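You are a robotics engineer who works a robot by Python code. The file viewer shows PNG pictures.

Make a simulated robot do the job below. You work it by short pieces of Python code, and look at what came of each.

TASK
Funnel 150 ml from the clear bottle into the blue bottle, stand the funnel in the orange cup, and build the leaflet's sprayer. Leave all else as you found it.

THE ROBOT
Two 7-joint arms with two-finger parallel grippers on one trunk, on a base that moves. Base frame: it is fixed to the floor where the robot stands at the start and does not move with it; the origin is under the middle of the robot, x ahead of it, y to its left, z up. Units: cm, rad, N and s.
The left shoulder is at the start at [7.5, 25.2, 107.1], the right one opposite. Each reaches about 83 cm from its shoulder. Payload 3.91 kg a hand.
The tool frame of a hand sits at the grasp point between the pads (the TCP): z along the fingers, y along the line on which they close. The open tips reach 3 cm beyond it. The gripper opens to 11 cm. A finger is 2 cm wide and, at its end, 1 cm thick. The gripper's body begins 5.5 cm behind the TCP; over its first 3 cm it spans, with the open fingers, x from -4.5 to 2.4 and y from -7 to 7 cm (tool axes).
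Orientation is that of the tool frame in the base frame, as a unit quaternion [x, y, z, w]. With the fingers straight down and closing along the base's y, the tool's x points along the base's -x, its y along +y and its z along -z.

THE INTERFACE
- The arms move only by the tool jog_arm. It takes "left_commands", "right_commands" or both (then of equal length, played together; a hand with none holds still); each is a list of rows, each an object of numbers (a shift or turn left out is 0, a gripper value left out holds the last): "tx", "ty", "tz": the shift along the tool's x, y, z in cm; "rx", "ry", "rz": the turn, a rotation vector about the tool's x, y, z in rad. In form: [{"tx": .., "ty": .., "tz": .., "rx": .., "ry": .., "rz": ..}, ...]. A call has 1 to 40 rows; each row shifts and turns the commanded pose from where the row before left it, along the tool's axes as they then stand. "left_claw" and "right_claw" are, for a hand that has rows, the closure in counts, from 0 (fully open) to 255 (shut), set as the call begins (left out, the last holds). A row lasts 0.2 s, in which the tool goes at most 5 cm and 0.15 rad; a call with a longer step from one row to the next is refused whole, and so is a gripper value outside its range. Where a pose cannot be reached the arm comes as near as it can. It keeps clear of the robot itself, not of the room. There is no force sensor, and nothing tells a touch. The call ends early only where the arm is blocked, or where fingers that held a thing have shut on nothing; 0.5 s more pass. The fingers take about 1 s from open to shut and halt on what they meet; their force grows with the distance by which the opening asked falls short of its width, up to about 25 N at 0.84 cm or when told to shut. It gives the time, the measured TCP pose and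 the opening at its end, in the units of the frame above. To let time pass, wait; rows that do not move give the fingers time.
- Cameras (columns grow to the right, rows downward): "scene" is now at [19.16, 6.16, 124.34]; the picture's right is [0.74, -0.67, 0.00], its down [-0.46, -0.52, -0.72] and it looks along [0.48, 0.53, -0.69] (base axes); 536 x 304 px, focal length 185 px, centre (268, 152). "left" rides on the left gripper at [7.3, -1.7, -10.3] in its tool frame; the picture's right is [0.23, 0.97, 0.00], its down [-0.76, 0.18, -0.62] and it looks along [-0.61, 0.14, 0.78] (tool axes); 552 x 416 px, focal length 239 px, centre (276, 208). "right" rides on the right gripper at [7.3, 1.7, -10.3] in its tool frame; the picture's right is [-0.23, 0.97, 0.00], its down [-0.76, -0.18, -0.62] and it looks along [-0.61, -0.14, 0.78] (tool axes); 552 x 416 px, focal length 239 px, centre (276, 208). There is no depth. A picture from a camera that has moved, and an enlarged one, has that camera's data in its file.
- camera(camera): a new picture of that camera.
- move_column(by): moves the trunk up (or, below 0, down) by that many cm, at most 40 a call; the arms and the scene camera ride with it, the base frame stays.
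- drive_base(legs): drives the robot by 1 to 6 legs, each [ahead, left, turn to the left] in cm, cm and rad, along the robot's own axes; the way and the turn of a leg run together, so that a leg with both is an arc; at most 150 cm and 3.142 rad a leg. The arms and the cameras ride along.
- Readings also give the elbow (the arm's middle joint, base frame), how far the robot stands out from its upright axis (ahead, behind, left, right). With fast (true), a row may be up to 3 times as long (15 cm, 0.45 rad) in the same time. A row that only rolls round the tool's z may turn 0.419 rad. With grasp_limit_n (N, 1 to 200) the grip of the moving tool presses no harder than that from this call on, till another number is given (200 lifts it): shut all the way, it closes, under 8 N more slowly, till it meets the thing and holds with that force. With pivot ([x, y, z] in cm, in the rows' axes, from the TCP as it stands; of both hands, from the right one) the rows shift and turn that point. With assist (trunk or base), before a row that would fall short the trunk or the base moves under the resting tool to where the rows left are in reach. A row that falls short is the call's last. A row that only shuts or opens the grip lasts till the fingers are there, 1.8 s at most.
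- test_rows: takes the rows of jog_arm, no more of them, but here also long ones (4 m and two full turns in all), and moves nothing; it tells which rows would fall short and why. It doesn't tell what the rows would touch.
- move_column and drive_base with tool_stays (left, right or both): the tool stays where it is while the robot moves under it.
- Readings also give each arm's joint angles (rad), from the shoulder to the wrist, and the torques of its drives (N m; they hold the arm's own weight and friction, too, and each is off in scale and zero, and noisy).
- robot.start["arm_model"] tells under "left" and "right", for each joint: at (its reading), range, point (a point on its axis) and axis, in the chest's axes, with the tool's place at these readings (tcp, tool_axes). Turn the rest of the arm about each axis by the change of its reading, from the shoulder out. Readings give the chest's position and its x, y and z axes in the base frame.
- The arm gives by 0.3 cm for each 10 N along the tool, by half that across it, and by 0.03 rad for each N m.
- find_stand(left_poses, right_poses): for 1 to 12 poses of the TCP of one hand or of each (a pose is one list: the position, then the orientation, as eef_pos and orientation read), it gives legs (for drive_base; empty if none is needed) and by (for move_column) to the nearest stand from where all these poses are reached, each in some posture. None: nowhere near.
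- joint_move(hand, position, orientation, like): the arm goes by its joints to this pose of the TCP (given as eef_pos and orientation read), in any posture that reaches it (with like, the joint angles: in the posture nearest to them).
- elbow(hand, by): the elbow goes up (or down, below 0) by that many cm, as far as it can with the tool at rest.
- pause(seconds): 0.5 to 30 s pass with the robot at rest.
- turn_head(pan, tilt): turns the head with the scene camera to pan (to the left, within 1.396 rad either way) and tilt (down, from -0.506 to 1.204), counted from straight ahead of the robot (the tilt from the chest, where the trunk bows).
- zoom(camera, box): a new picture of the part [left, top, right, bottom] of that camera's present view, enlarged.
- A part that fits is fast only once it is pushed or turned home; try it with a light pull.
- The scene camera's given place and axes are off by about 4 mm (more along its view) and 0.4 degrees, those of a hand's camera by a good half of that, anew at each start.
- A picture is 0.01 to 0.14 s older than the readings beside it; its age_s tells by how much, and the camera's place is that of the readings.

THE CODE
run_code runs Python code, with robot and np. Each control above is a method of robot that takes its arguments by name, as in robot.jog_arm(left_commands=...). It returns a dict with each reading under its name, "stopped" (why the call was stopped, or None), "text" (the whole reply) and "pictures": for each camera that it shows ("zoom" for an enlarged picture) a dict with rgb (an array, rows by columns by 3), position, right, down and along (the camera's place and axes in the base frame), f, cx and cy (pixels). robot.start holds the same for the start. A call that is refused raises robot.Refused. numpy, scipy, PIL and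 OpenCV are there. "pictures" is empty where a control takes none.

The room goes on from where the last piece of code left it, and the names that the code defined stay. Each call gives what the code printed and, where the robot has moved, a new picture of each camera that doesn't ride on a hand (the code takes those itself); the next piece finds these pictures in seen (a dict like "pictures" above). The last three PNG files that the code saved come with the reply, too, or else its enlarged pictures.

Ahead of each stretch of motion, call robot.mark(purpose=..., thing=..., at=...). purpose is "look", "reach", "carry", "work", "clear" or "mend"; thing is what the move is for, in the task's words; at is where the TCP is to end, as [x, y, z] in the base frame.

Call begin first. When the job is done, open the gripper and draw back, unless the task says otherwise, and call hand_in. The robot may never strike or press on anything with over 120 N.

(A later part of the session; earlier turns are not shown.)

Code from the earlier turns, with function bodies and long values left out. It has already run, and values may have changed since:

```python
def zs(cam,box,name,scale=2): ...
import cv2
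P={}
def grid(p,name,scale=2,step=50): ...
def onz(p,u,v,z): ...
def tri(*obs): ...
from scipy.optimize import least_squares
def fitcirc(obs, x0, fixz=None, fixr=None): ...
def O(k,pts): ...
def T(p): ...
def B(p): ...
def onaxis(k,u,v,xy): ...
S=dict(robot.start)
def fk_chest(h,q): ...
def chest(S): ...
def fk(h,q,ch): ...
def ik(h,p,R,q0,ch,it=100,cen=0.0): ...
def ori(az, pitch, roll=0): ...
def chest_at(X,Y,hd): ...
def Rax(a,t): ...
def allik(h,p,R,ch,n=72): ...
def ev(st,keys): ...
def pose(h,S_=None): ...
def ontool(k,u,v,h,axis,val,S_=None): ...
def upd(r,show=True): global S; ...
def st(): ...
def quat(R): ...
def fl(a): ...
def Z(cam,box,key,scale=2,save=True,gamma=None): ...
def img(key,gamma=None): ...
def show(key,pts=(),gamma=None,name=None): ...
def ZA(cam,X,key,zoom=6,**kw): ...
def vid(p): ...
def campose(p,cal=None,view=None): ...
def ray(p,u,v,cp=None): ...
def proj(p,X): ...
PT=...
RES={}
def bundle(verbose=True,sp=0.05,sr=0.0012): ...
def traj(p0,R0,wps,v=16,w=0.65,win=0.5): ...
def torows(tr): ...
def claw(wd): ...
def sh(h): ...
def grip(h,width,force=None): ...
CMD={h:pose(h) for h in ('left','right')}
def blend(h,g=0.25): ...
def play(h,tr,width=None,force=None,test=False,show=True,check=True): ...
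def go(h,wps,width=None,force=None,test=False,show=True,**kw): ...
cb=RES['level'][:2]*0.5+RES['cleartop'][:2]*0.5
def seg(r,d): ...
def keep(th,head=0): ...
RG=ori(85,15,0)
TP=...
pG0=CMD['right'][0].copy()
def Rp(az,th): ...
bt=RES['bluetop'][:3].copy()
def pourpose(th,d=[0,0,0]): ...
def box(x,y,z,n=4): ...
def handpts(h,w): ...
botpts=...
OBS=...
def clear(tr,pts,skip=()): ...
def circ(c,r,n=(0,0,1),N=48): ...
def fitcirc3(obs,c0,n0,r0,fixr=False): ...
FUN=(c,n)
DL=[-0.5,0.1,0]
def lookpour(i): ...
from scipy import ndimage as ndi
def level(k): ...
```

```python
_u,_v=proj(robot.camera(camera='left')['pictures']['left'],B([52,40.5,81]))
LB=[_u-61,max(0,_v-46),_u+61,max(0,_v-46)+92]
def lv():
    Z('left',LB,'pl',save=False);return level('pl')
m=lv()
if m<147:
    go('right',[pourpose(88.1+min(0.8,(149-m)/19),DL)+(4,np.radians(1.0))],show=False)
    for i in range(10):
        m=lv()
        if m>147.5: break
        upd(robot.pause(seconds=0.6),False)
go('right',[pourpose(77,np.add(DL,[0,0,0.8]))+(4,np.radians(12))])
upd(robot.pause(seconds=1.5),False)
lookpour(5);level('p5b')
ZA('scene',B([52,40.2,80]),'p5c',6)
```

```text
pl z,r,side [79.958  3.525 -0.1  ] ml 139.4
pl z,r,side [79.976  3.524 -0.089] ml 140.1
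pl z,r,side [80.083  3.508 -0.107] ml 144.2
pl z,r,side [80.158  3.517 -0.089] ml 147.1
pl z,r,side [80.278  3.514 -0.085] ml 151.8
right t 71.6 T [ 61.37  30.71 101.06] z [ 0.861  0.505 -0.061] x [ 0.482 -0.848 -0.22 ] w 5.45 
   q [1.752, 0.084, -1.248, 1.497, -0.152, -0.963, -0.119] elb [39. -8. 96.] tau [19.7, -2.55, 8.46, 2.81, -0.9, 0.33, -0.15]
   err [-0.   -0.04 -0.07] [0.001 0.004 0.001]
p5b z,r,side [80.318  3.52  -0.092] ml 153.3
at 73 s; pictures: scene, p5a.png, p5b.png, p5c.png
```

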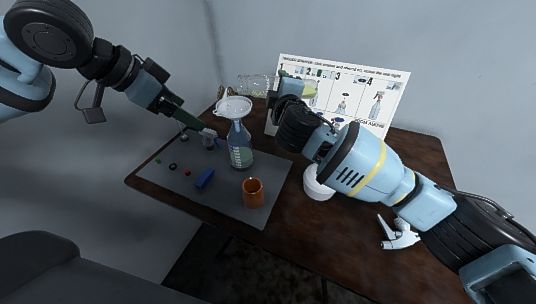

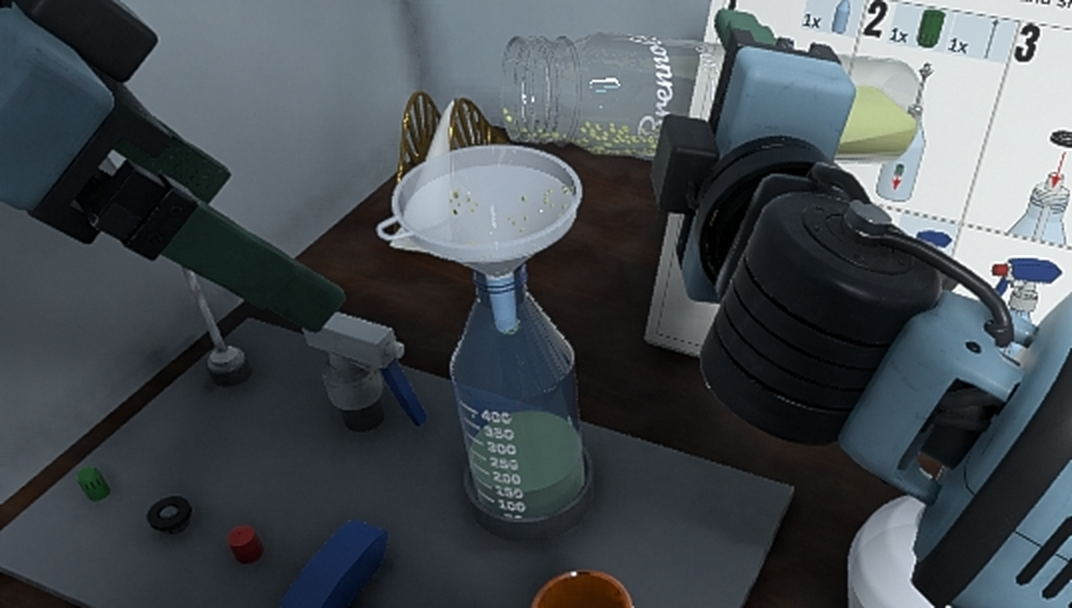

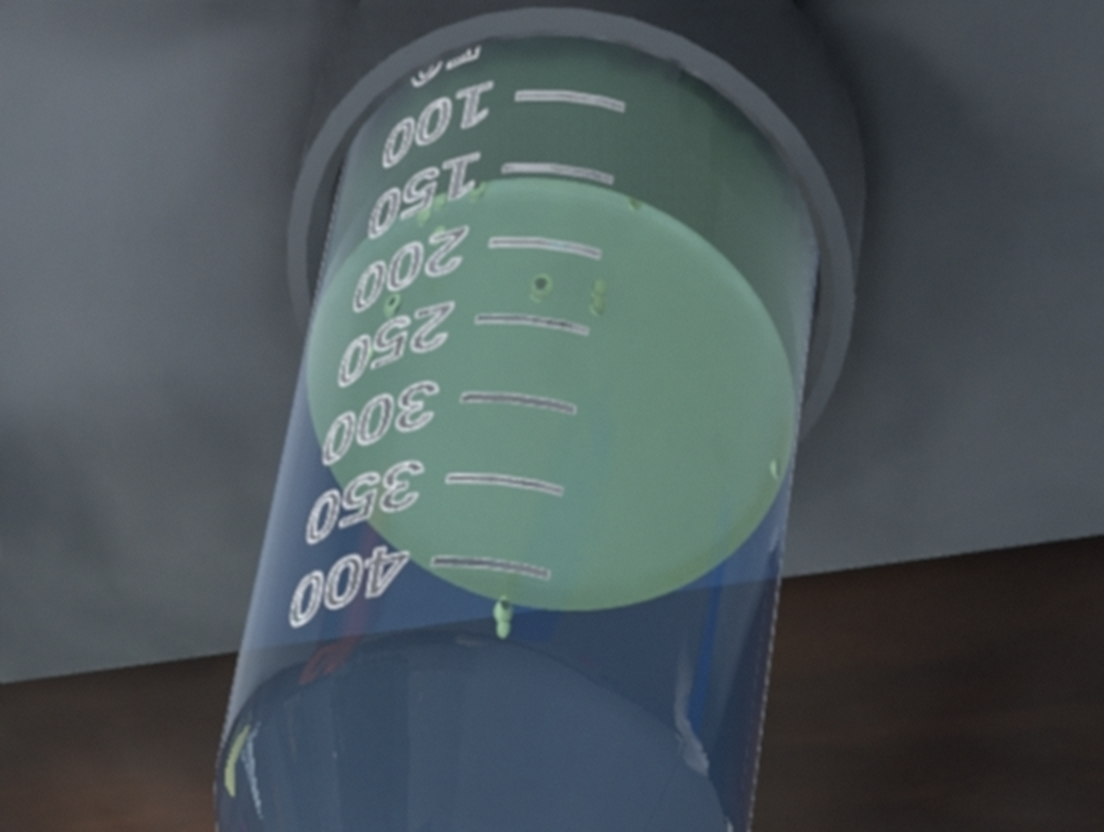

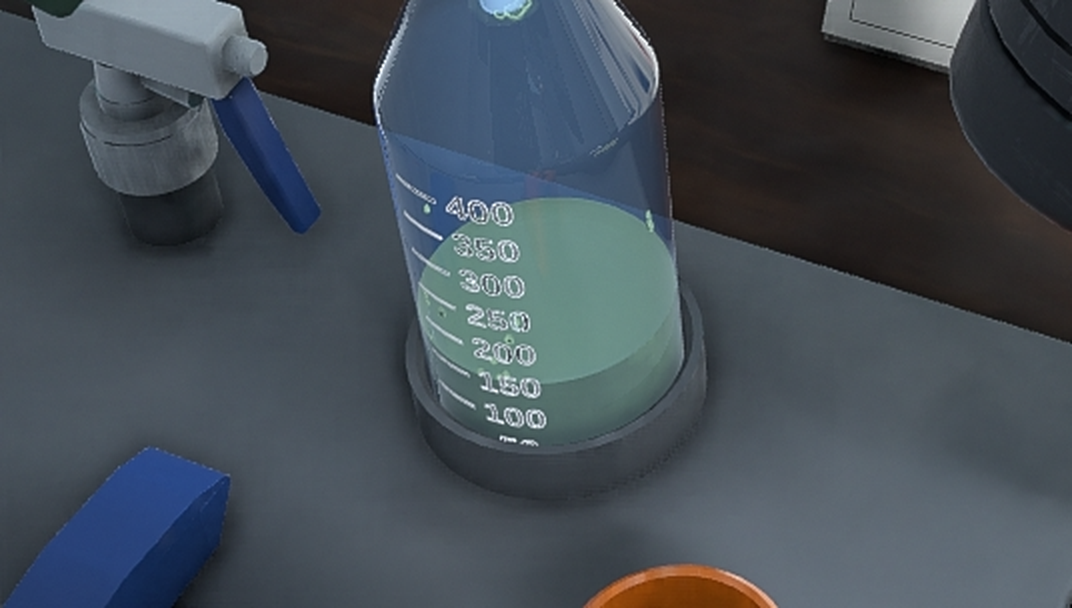

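```python
wps=[pourpose(50,[-1.5,-2,8])+(12,0.5),(B([42,19,104]),Rp(70,8)),(pG0+[0,0,5],RG),(pG0+[0,0,0.05],RG,6)]
tr=traj(*CMD['right'],wps,v=16,w=0.55,win=0.8)
clear(tr,botpts);clear(tr,handpts('right',5.5))
robot.mark(purpose='carry',thing='clear bottle',at=fl(tr[-1][0]))
play('right',tr)
Z('right',None,'r4')
ZA('scene',B([38.2,9.7,86]),'s21',3)
```

```text
27 {'table': (-0.5, 26), 'leaf': (10.1, 0), 'white': (4.3, 12), 'blue': (6.6, 0), 'funnel': (1.0, 0), 'cup': (10.0, 16)}
27 {'table': (3.7, 26), 'white': (5.4, 0), 'blue': (7.6, 0), 'funnel': (3.9, 0)}
right t 78.4 T [38.26  9.33 86.12] z [ 0.083  0.961 -0.263] x [-0.022 -0.262 -0.965] w 5.45 
   q [0.967, 0.897, -0.794, 2.236, 1.569, -0.546, -0.656] elb [ 22. -36.  88.] tau [10.48, 4.8, 6.6, 4.42, 0.27, 0.93, 0.1]
   err [ 0.02 -0.1  -0.06] [-0.004 -0.     0.002]
at 78 s; pictures: scene, r4.png, s21.png
```

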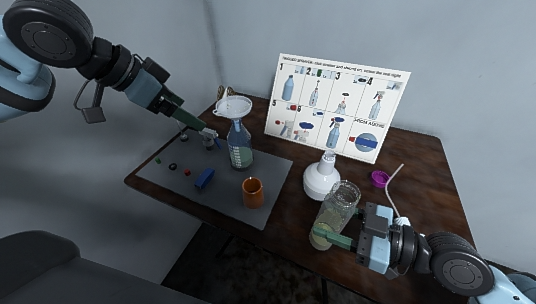

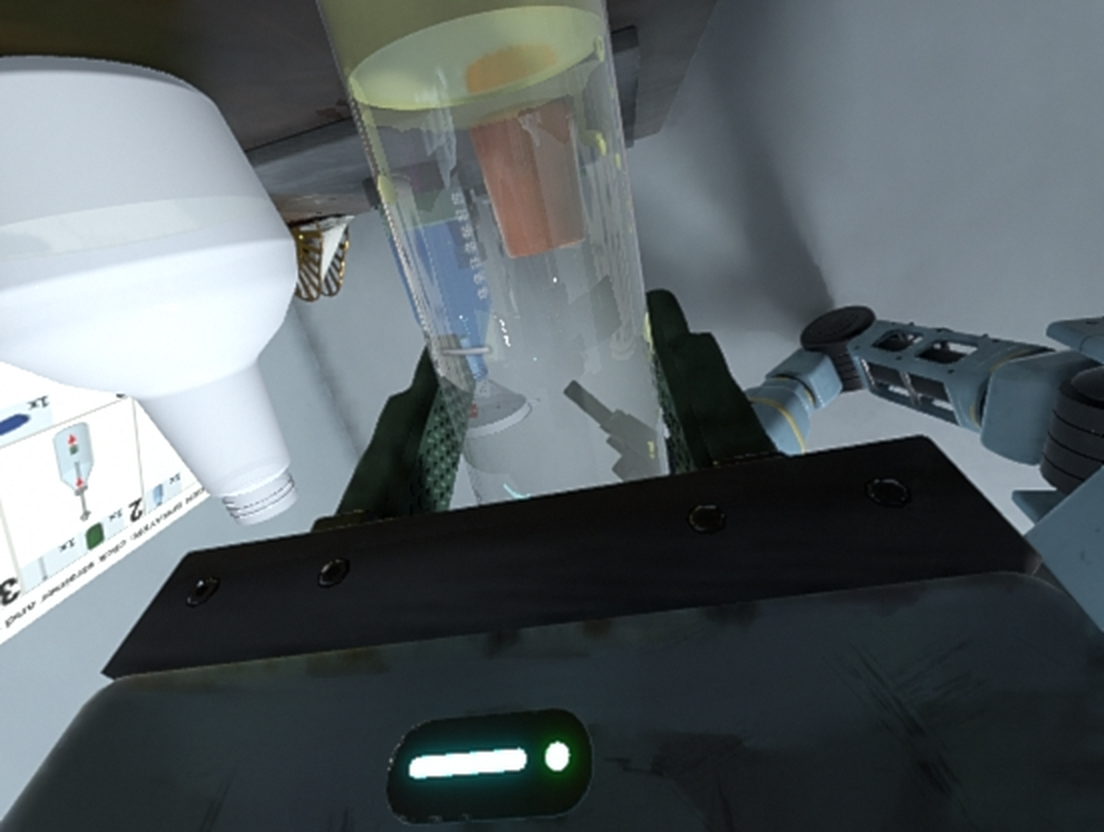

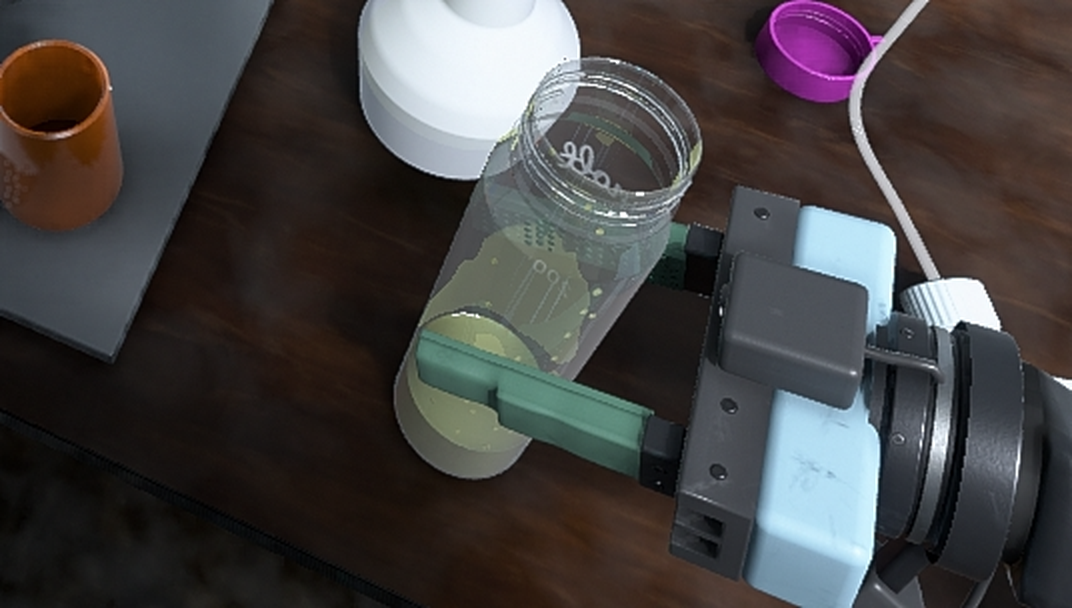

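```python
f2=fitcirc(O('s21',[(407,385),(465,313),(490,449),(430,428),(510,327),(430,323)]),np.r_[cb,78.5,2.74],fixz=78.5);print(T(f2[0][:3]),f2[0][3],f2[1])
print(T(onaxis('r4',476,57,cb)[0]),T(onaxis('r2',543,362,cb)[0]))
robot.mark(purpose='clear',thing='clear bottle',at=fl(B([46,-6,104])))
grip('right',9)
go('right',[(pG0-9*RG[:,2]+[0,0,1],RG,12),(B([47,-4,104]),ori(60,55,0))])
RF2=ori(-25,60,0)
fc=FUN[0]+B([0.05,0,-0.2])
robot.mark(purpose='reach',thing='funnel',at=fl(fc-RF2[:,2]))
tr=traj(*CMD['left'],[(fc-6*RF2[:,2],RF2),(fc-RF2[:,2],RF2,7)]);clear(tr,handpts('left',11))
play('left',tr)
grip('left',0,12)
Z('left',[170,20,390,230],'l19')
ZA('scene',B([52.8,40.2,96]),'s22',4)
```

```text
[38.441  9.771 78.5  ] 2.76 [ 0.03 -0.03 -0.09  0.09  0.09 -0.07]
[38.227  9.725 78.36 ] [38.237  9.723 85.24 ]
right t 79.2 T [38.26  9.33 86.13] z [ 0.083  0.961 -0.263] x [-0.022 -0.262 -0.965] w 9.07 
   q [0.967, 0.897, -0.794, 2.236, 1.569, -0.546, -0.654] elb [ 22. -36.  88.] tau [9.7, 5.05, 6.42, 3.99, 0.35, 0.8, -0.03]
right t 82.3 T [ 47.01  -4.04 104.14] z [ 0.281  0.498 -0.82 ] x [-0.407 -0.712 -0.572] w 9.07 
   q [1.768, 0.995, -0.707, 2.138, 1.604, -1.545, 0.169] elb [ 31. -37. 103.] tau [12.96, 2.79, 7.26, -0.79, -0.07, 0.66, -0.06]
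   err [ 0.01 -0.04  0.14] [-0.001  0.004  0.006]
11 {'blue': (4.5, 10), 'funnel': (0.8, 10)}
left t 84.6 T [52.13 40.45 99.63] z [ 0.45  -0.212 -0.867] x [-0.785  0.368 -0.498] w 11.0 
   q [2.103, 0.853, -1.274, 1.782, 1.447, -1.354, 0.34] elb [ 21.  63. 107.] tau [17.61, 1.38, 8.88, 0.09, -0.07, 0.59, 0.06]
   err [-0.05  0.06  0.03] [-0.     0.003 -0.002]
left t 86.4 T [52.15 40.42 99.63] z [ 0.45  -0.212 -0.867] x [-0.785  0.368 -0.498] w 8.59 
   q [2.103, 0.853, -1.274, 1.782, 1.445, -1.354, 0.34] elb [ 21.  63. 107.] tau [17.66, 0.89, 8.79, 0.0, -0.06, 0.48, 0.08]
at 86 s; pictures: scene, l19.png, s22.png
```

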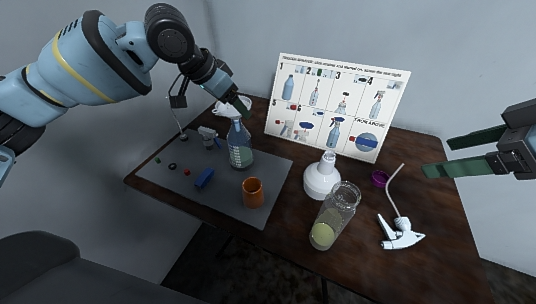

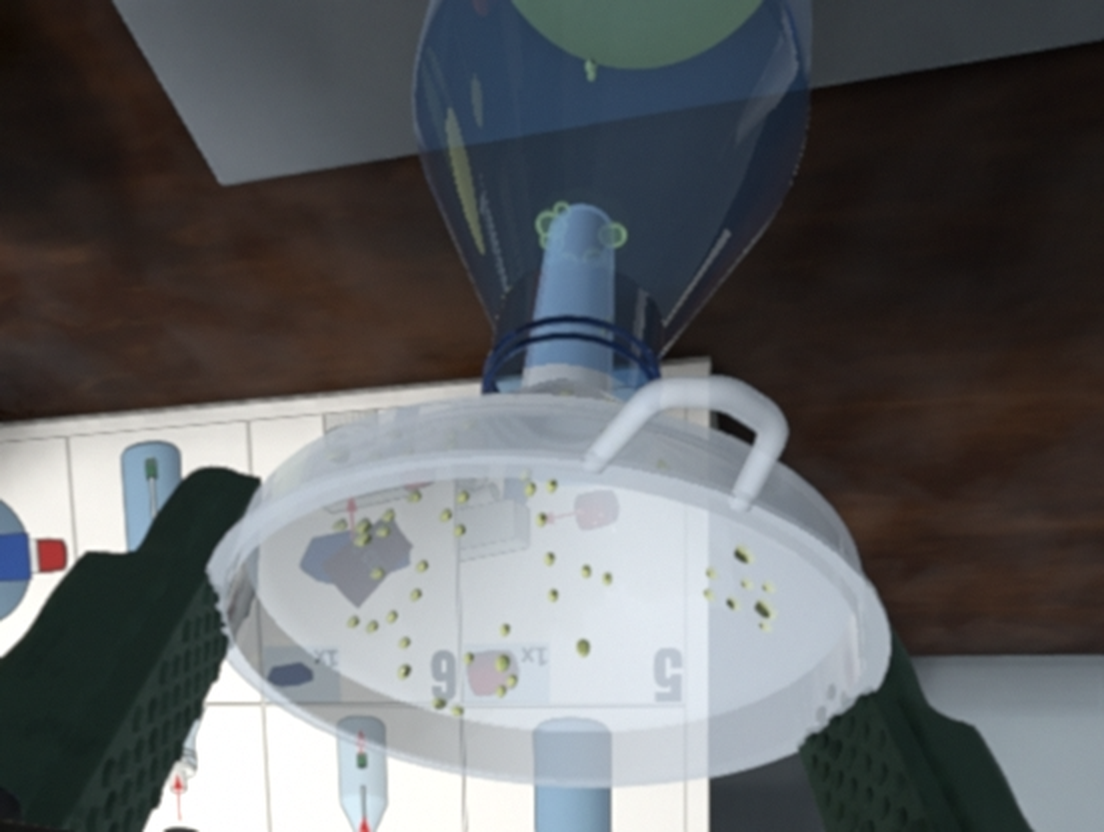

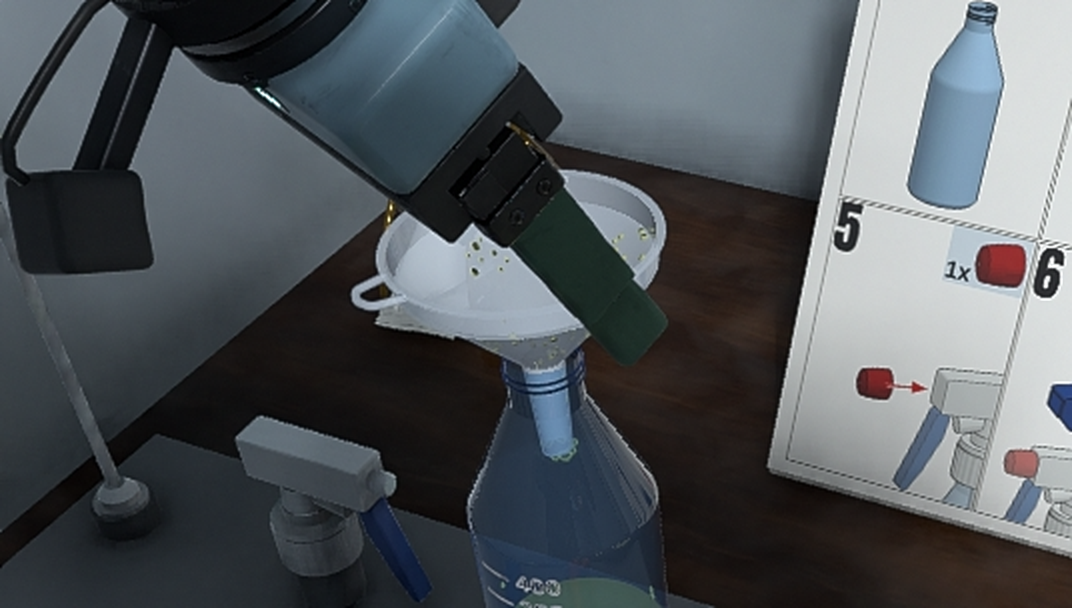

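```python
p,R=pose('left');tip,e=tri(('l19',581,231),('s22',557,447));print(T(tip),e)
tipT=R.T@(tip-p); rimT=np.array([0,0,1.0])+R.T@[0,0,0.2]; midT=rimT*0.6+tipT*0.4
RC=ori(-30,60,0);cup=RES['cup'][:3]
pC=cup+[0,0,0.3]-RC@midT
p0,R0=CMD['left']
tr=traj(p0,R0,[(p0+[0,0,7.5],R0,9),(pC+[0,0,15],RC),(pC+[0,0,4],RC,13),(pC,RC,6)],v=14)
clear(tr,handpts('left',8.6),skip=['funnel']);clear(tr,np.array([tipT]),skip=['funnel'])
robot.mark(purpose='carry',thing='funnel',at=fl(pC))
play('left',tr)
Z('left',None,'l20')
ZA('scene',B([41.3,30.1,84]),'s23',4)
```

```text
[52.433 39.917 90.39 ] [0.05, 0.05]
21 {'table': (8.9, 20), 'white': (11.6, 20), 'blue': (3.5, 0), 'cup': (1.7, 20)}
21 {'table': (2.8, 20), 'blue': (-1.1, 2), 'cup': (-2.8, 20), 'head': (11.6, 0)}
left t 90.7 T [40.82 30.43 87.8 ] z [ 0.426 -0.252 -0.869] x [-0.755  0.43  -0.494] w 8.51 
   q [1.906, 0.862, -1.428, 2.265, 1.1, -1.253, 0.764] elb [ 20.  63. 102.] tau [14.33, 2.29, 7.75, 0.68, -0.24, 0.49, 0.06]
   err [-0.1  -0.06  0.01] [-0.003  0.009  0.002]
at 91 s; pictures: scene, l20.png, s23.png
```

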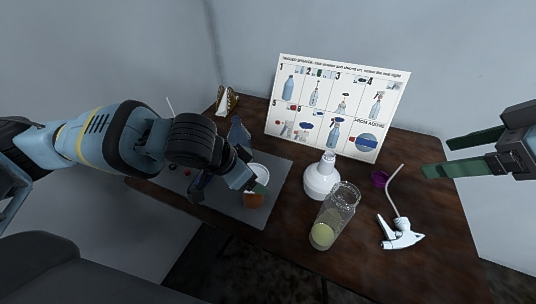

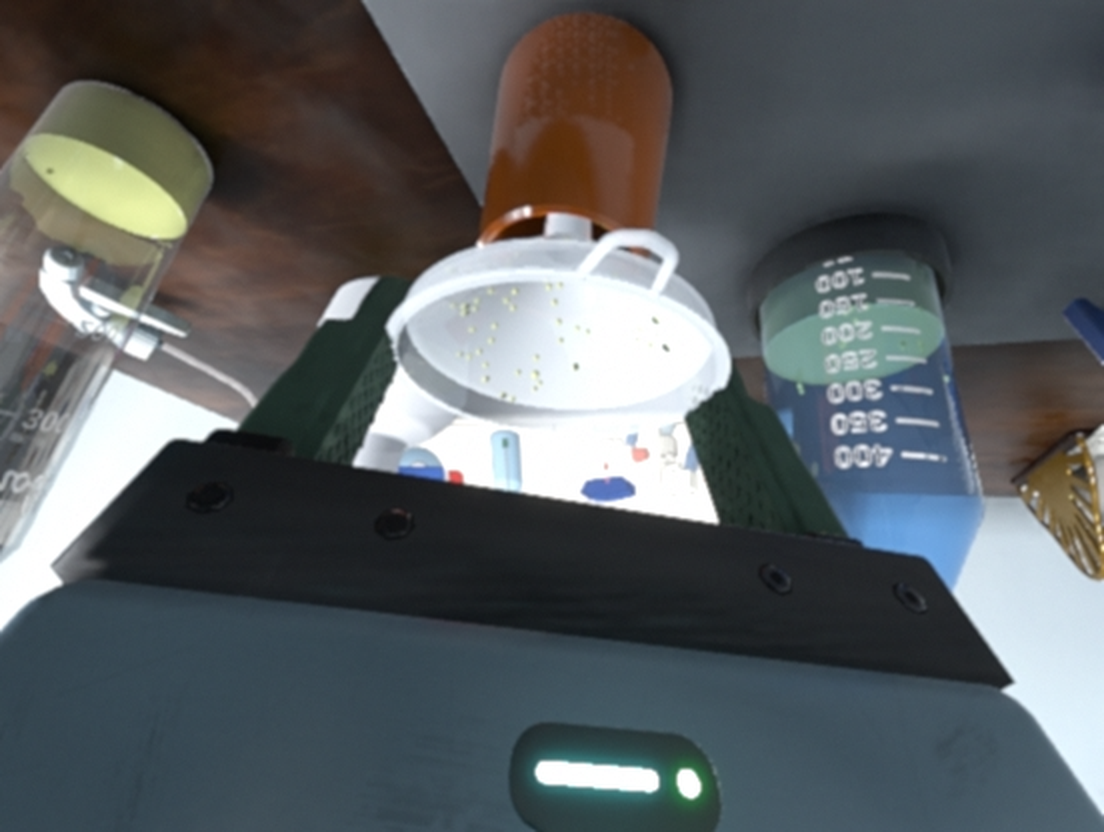

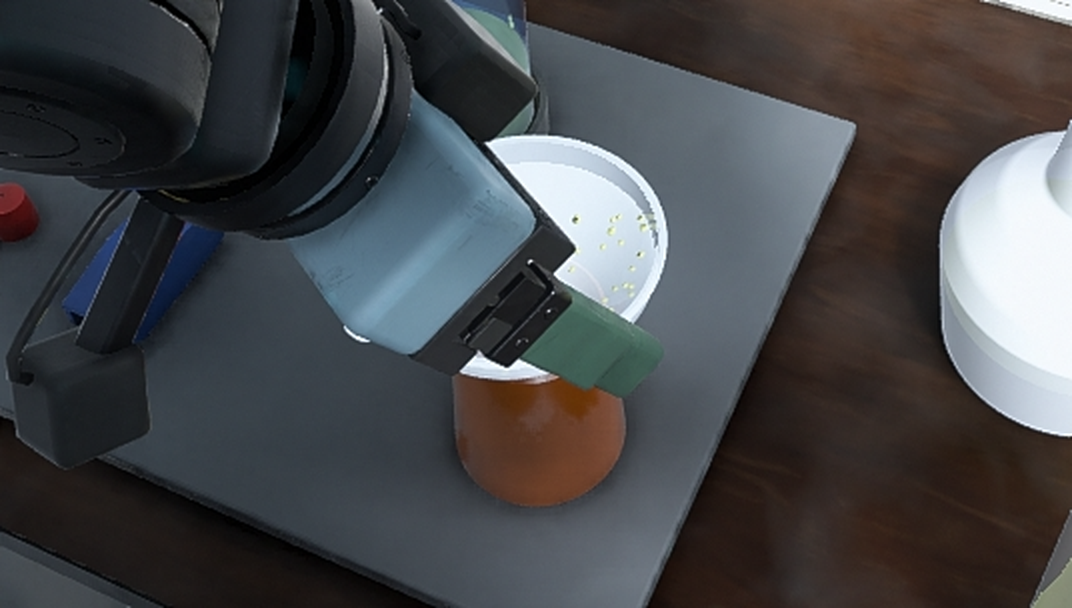

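```python
print('wall',T(onz('l0',659,130,0)),T(onz('l0',675,2,0)),T(onz('s10',405,447,0)),T(onz('s10',322,572,0)))
ZA('left',B([50,40.5,80.5]),'l21',5)
p0,R0=CMD['left']
go('left',[(p0+[0,0,-0.3],R0)],v=3,win=0.3,show=False)
robot.mark(purpose='clear',thing='funnel',at=fl(p0+[0,0,6]))
grip('left',11)
RS=ori(18,65,0)
def hdir(az): return B([np.cos(np.radians(az)),np.sin(np.radians(az)),0])
pS=np.r_[RES['strainer'][:2],79.45]-0.7*hdir(18)
p0,R0=CMD['left']
tr=traj(p0,R0,[(p0+[0,0,6.5],R0,10),(B([41,46,93]),ori(-10,65,0)),(pS+[0,0,5],RS)])
OBS['funnel']=[(41.3,30.1,4.7,86.9)]
clear(tr,handpts('left',11))
def elbmax(h,tr):
    ch=chest(S);print('max elbow Y',[round(max([x[2][1] for x in allik(h,p,R,ch,36)] or [0])) for p,R in tr[::3]+tr[-1:]])
elbmax('left',tr)
robot.mark(purpose='reach',thing='strainer',at=fl(pS))
play('left',tr)
Z('left',None,'l22');ZA('left',RES['strainer']-[0,0,1],'l23',6)
```

```text
wall [39.87  77.734  0.   ] [19.508 77.464  0.   ] [48.18  77.344  0.   ] [10.379 76.491  0.   ]
left t 92.4 T [40.83 30.52 87.54] z [ 0.428 -0.25  -0.868] x [-0.755  0.428 -0.496] w 11.01 
   q [1.899, 0.862, -1.429, 2.265, 1.093, -1.25, 0.764] elb [ 20.  63. 102.] tau [14.94, 1.78, 7.93, 1.1, -0.18, 0.39, 0.06]
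19 {'table': (5.5, 18), 'wall': (4.2, 18), 'white': (11.4, 0), 'blue': (4.2, 0), 'funnel': (0.7, 2), 'cup': (2.6, 0), 'head': (6.8, 15), 'tube': (10.6, 18)}
max elbow Y [63, 63, 65, 68, 70, 70, 70, 70]
left t 96.6 T [40.11 66.5  84.29] z [ 0.398  0.129 -0.908] x [-0.863 -0.283 -0.418] w 11.01 
   q [1.827, 1.435, -1.415, 1.874, 1.222, -1.103, 0.688] elb [  3.  70. 106.] tau [10.85, 4.52, 8.84, 0.57, -0.19, 0.32, 0.11]
   err [-0.31  0.04 -0.16] [-0.003  0.004  0.002]
at 97 s; pictures: scene, l21.png, l22.png, l23.png
```

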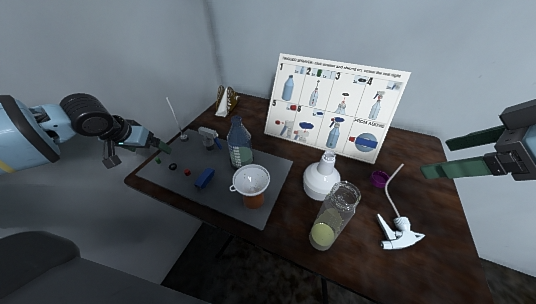

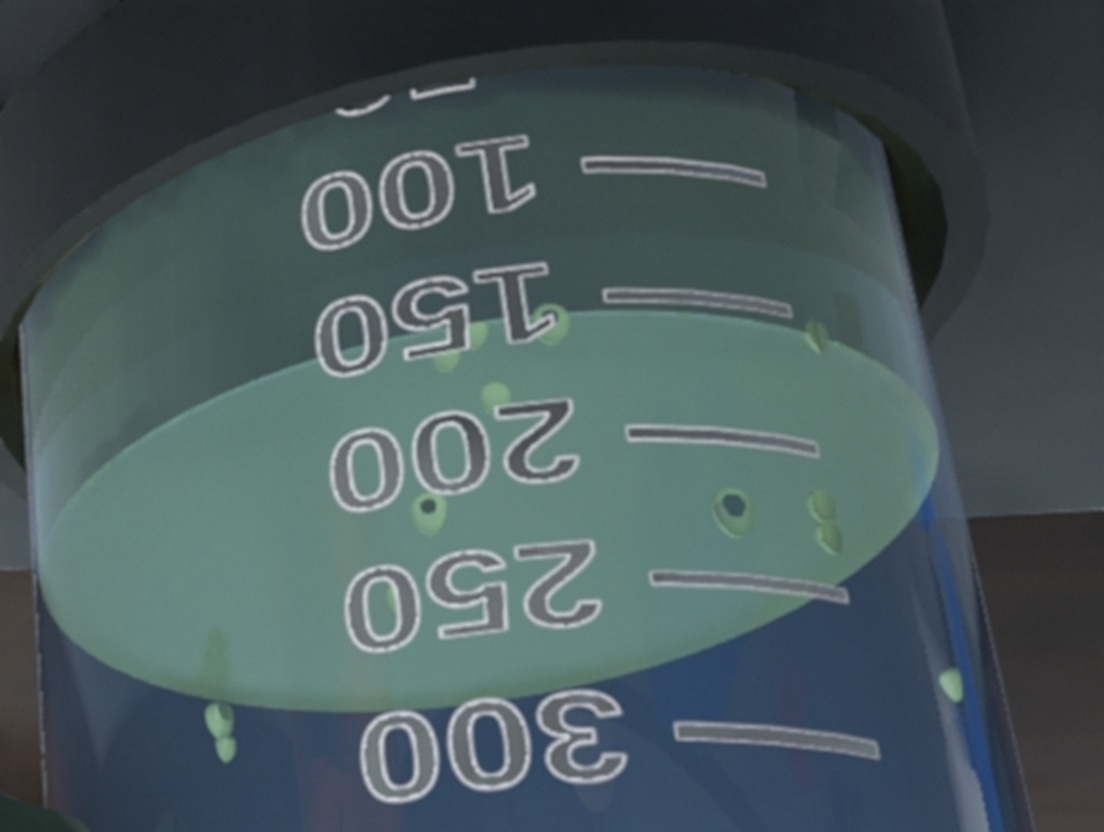

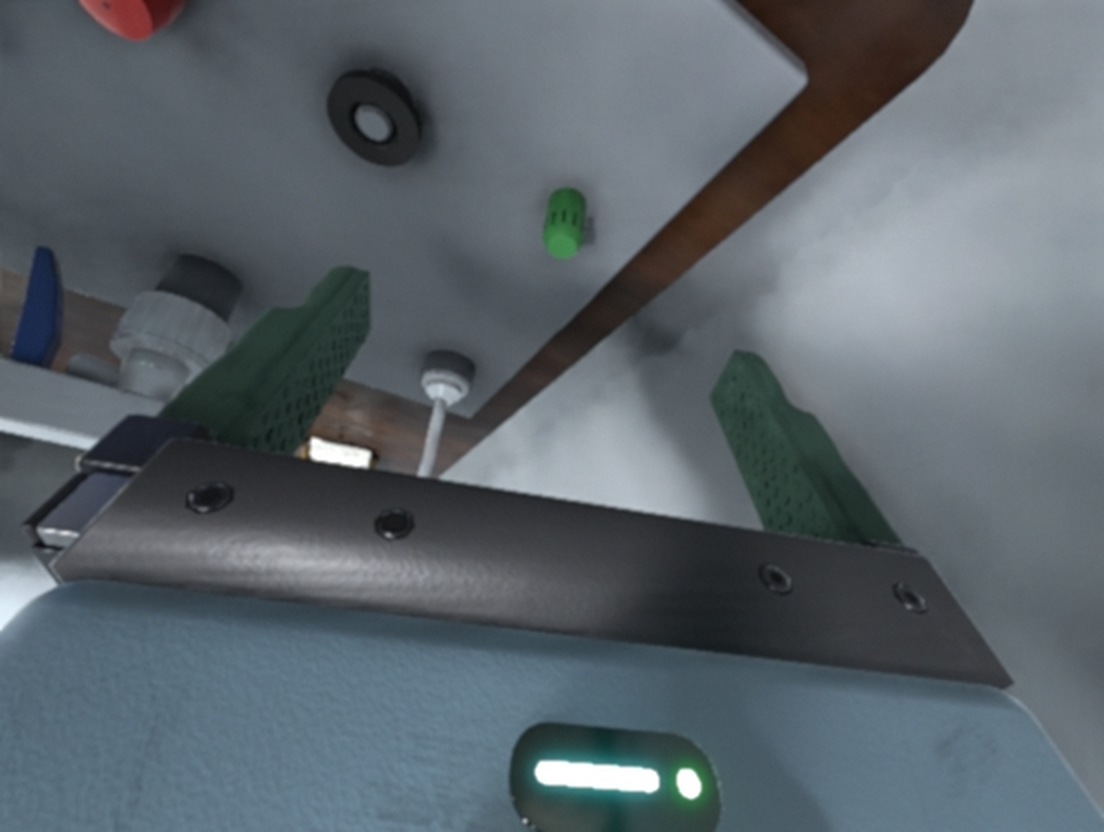

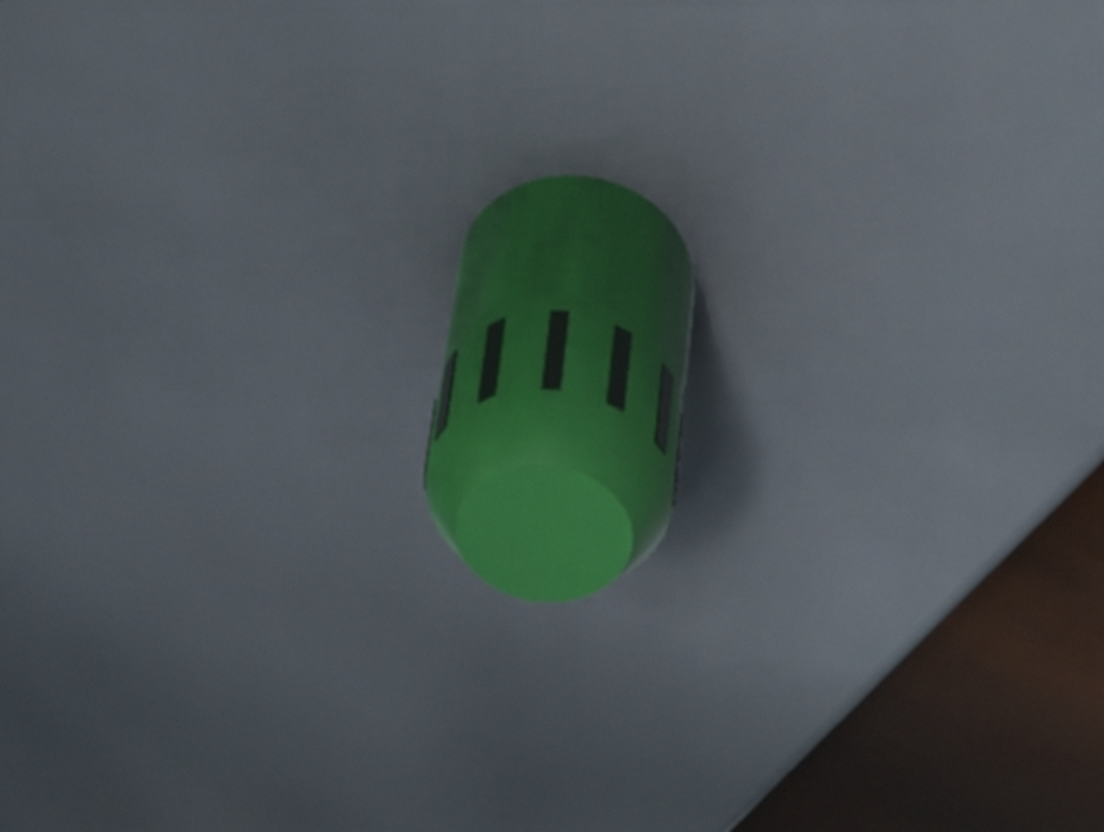

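```python
print(S['stands out'],S['robot x, y, heading'],T(S['left_elbow']))
x,y,hd=S['robot x, y, heading'];e=Rax([0,0,1],-hd)@(np.array(S['left_elbow'])-[x,y,0]);print(e)
Z('right',None,'r5');ZA('right',np.array(S['left_elbow']),'r6',4)
ZA('scene',B([47,66,85]),'s24',3.2)
```

```text
[54.6, 30.9, 64.2, 60.0] [-5.73, 9.52, 0.358] [  2.555  69.985 105.57 ]
[ 14.878  57.919 105.57 ]
at 97 s; pictures: r5.png, r6.png, s24.png
```

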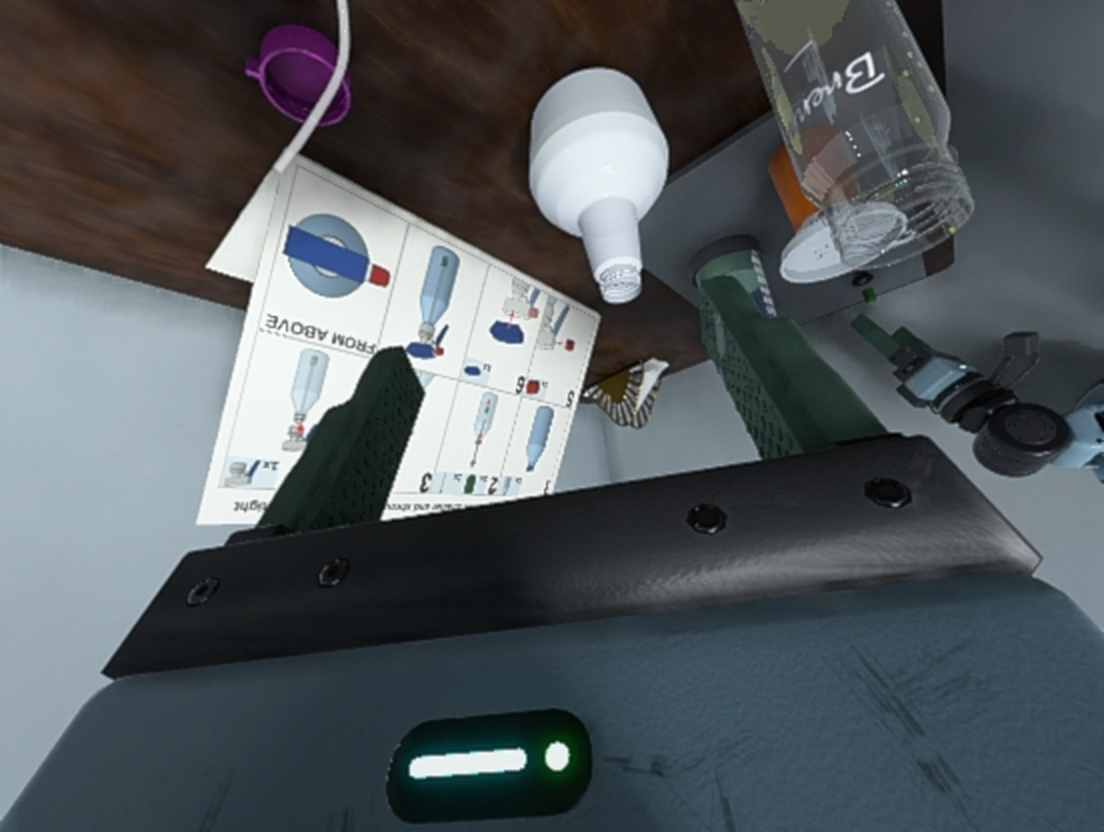

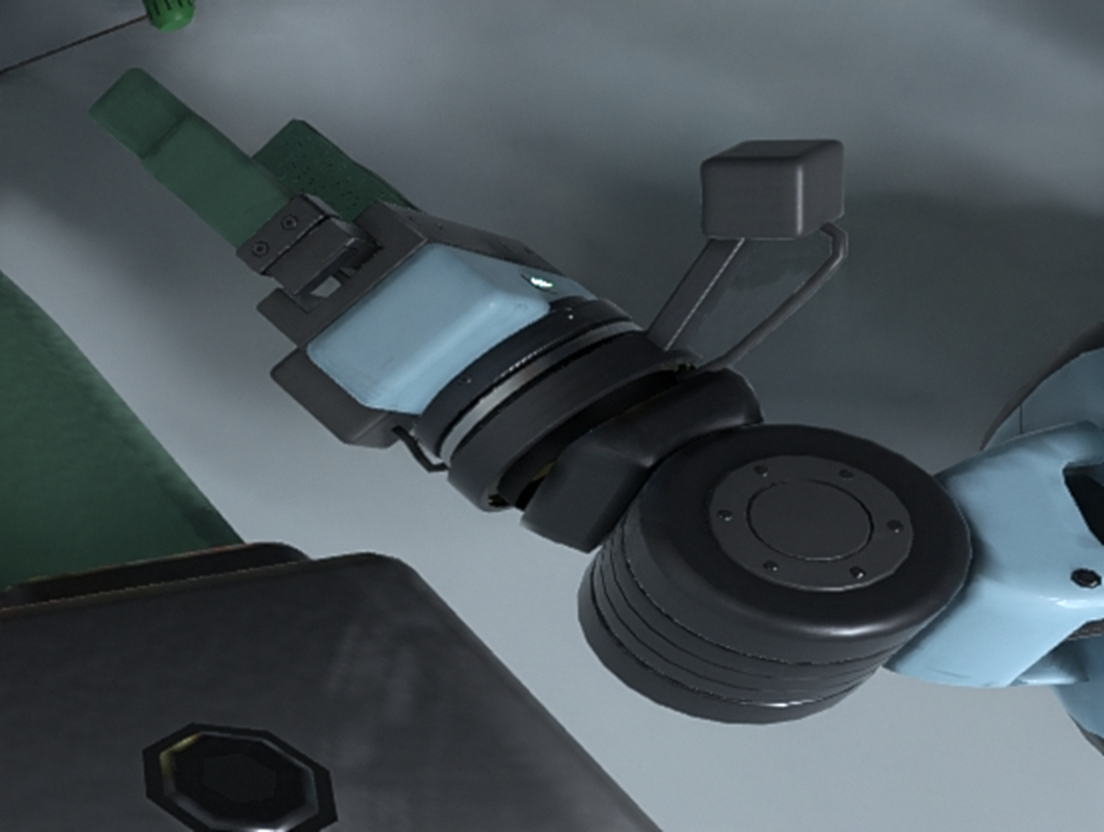

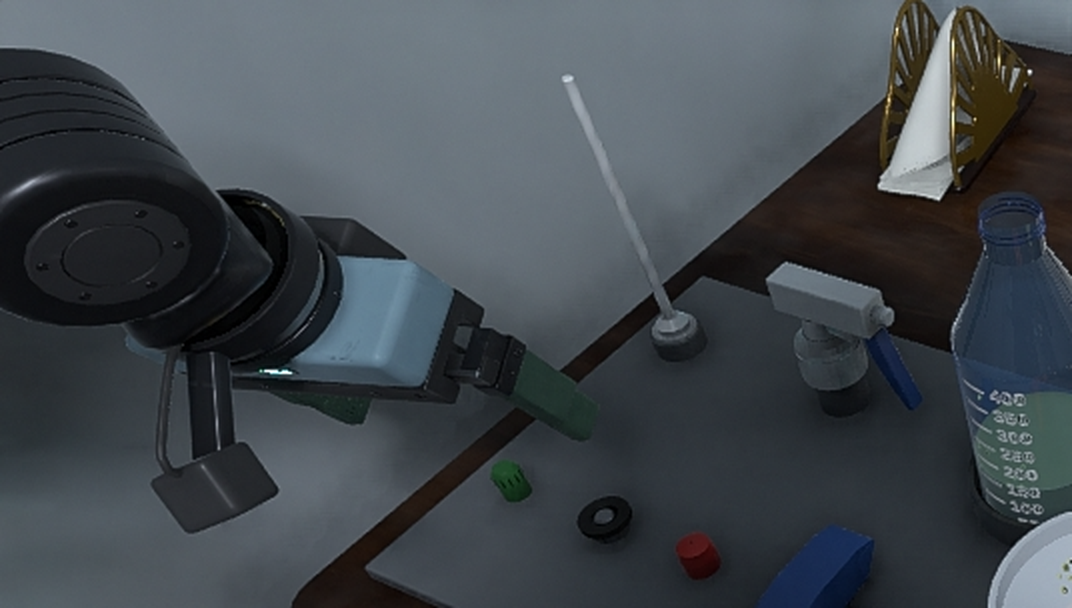

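```python
ZA('left',RES['gpeg'],'l24',6)
ZA('left',RES['tubebase'],'l25',6)
PT['strainer']+=[('l23',544,533),('s24',503,469)];PT['gpeg']+=[('l22',374,123),('s24',604,515)];PT['matNL']+=[('l22',807,82),('s24',365,569)];PT['matFL']+=[('l22',470,417),('s24',702,276)]
PT['leafBR']+=[('r5',294,157)];PT['leafMid']+=[('r5',409,225),('r1',79,177)];PT['leafX']+=[('r1',100,350),('r2',134,519)][:1]
TP+=[('r6',110,88,'left',[0,-6.3,3])]
bundle(False,sp=0.07,sr=0.003)
for n in ['strainer','gpeg','nozzle','tubebase','matNL','matFL','matFR','matNR','bluetop']: print(n,T(RES[n][:3]))
print(fitcirc(O('l23',[(467,235),(500,195),(570,175),(640,193),(680,232),(693,270)]),np.r_[RES['strainer'][:2],75.8,0.65],fixz=75.8),RES['strainer'])
print(onaxis('s24',567,78,RES['tubebase'][:2]))
p,R=pose('left');o,Rc=campose(P['l23'],view={});o2,Rc2=campose(P['l23'])
def intool(k,X,h):
    # place of world point X in the true tool frame of the hand that carries the camera of picture k
    p,R=pose(h,P[k]['S']);o,Rc=campose(P[k],view={});o2,Rc2=campose(P[k])
    return R.T@(o+Rc@Rc2.T@(X-o2)-p)
print(intool('l23',RES['strainer'],'left'),R.T@(RES['strainer']-p))
```

```text
cost 197.10850874690857 n 399
scene [ 0.667 -0.192 -0.457] [-0.062 -0.598 -0.405]
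left [0.141 0.061 0.261] [ 0.09  -0.095 -0.057]
right [-0.057  0.061  0.178] [ 0.054 -0.194 -0.182]
outl [('leafMid', 'r1', 4.1), ('leafX', 'r1', 7.2), ('funnel', 'l7', 2.6), ('cleartop', 's11', 3.5)] [ 1.5  0.2  0.6  0.9 -0.1  0.3 -1.5  0.2  0.6 -1.7  0.8  0.6  0.2 -0.2
 -0.1 -0.3 -0.2  0.1  0.2  0.6  0.3 -0.2  0.1 -0.  -0.7  0.5 -0.2  0.4
  0.3 -0.3  0.2  0.7 -0.4 -0.2 -0.9  0.6  0.4 -1.1 -0.   0.9 -0.3  0.3
 -0.6  0.   0.2 -0.6  1.   0.4  0.3  0.  -0.2]
strainer [40.948 66.704 78.069]
gpeg [40.98  60.179 77.197]
nozzle [41.023 54.218 77.966]
tubebase [53.917 66.76  78.431]
matNL [33.98  70.031 75.999]
matFL [59.878 70.352 75.87 ]
matFR [60.026 24.375 76.012]
matNR [34.387 24.196 75.641]
bluetop [52.661 40.185 94.468]
(array([26.25, 73.86, 75.8 ,  0.71]), array([-0.,  0., -0.,  0.,  0., -0.])) [26.143 73.774 78.069]
(array([38.89, 76.5 , 94.1 ]), 0.08)
[1.832 0.008 5.995] [ 1.826 -0.055  6.008]
at 97 s; pictures: l24.png, l25.png
```

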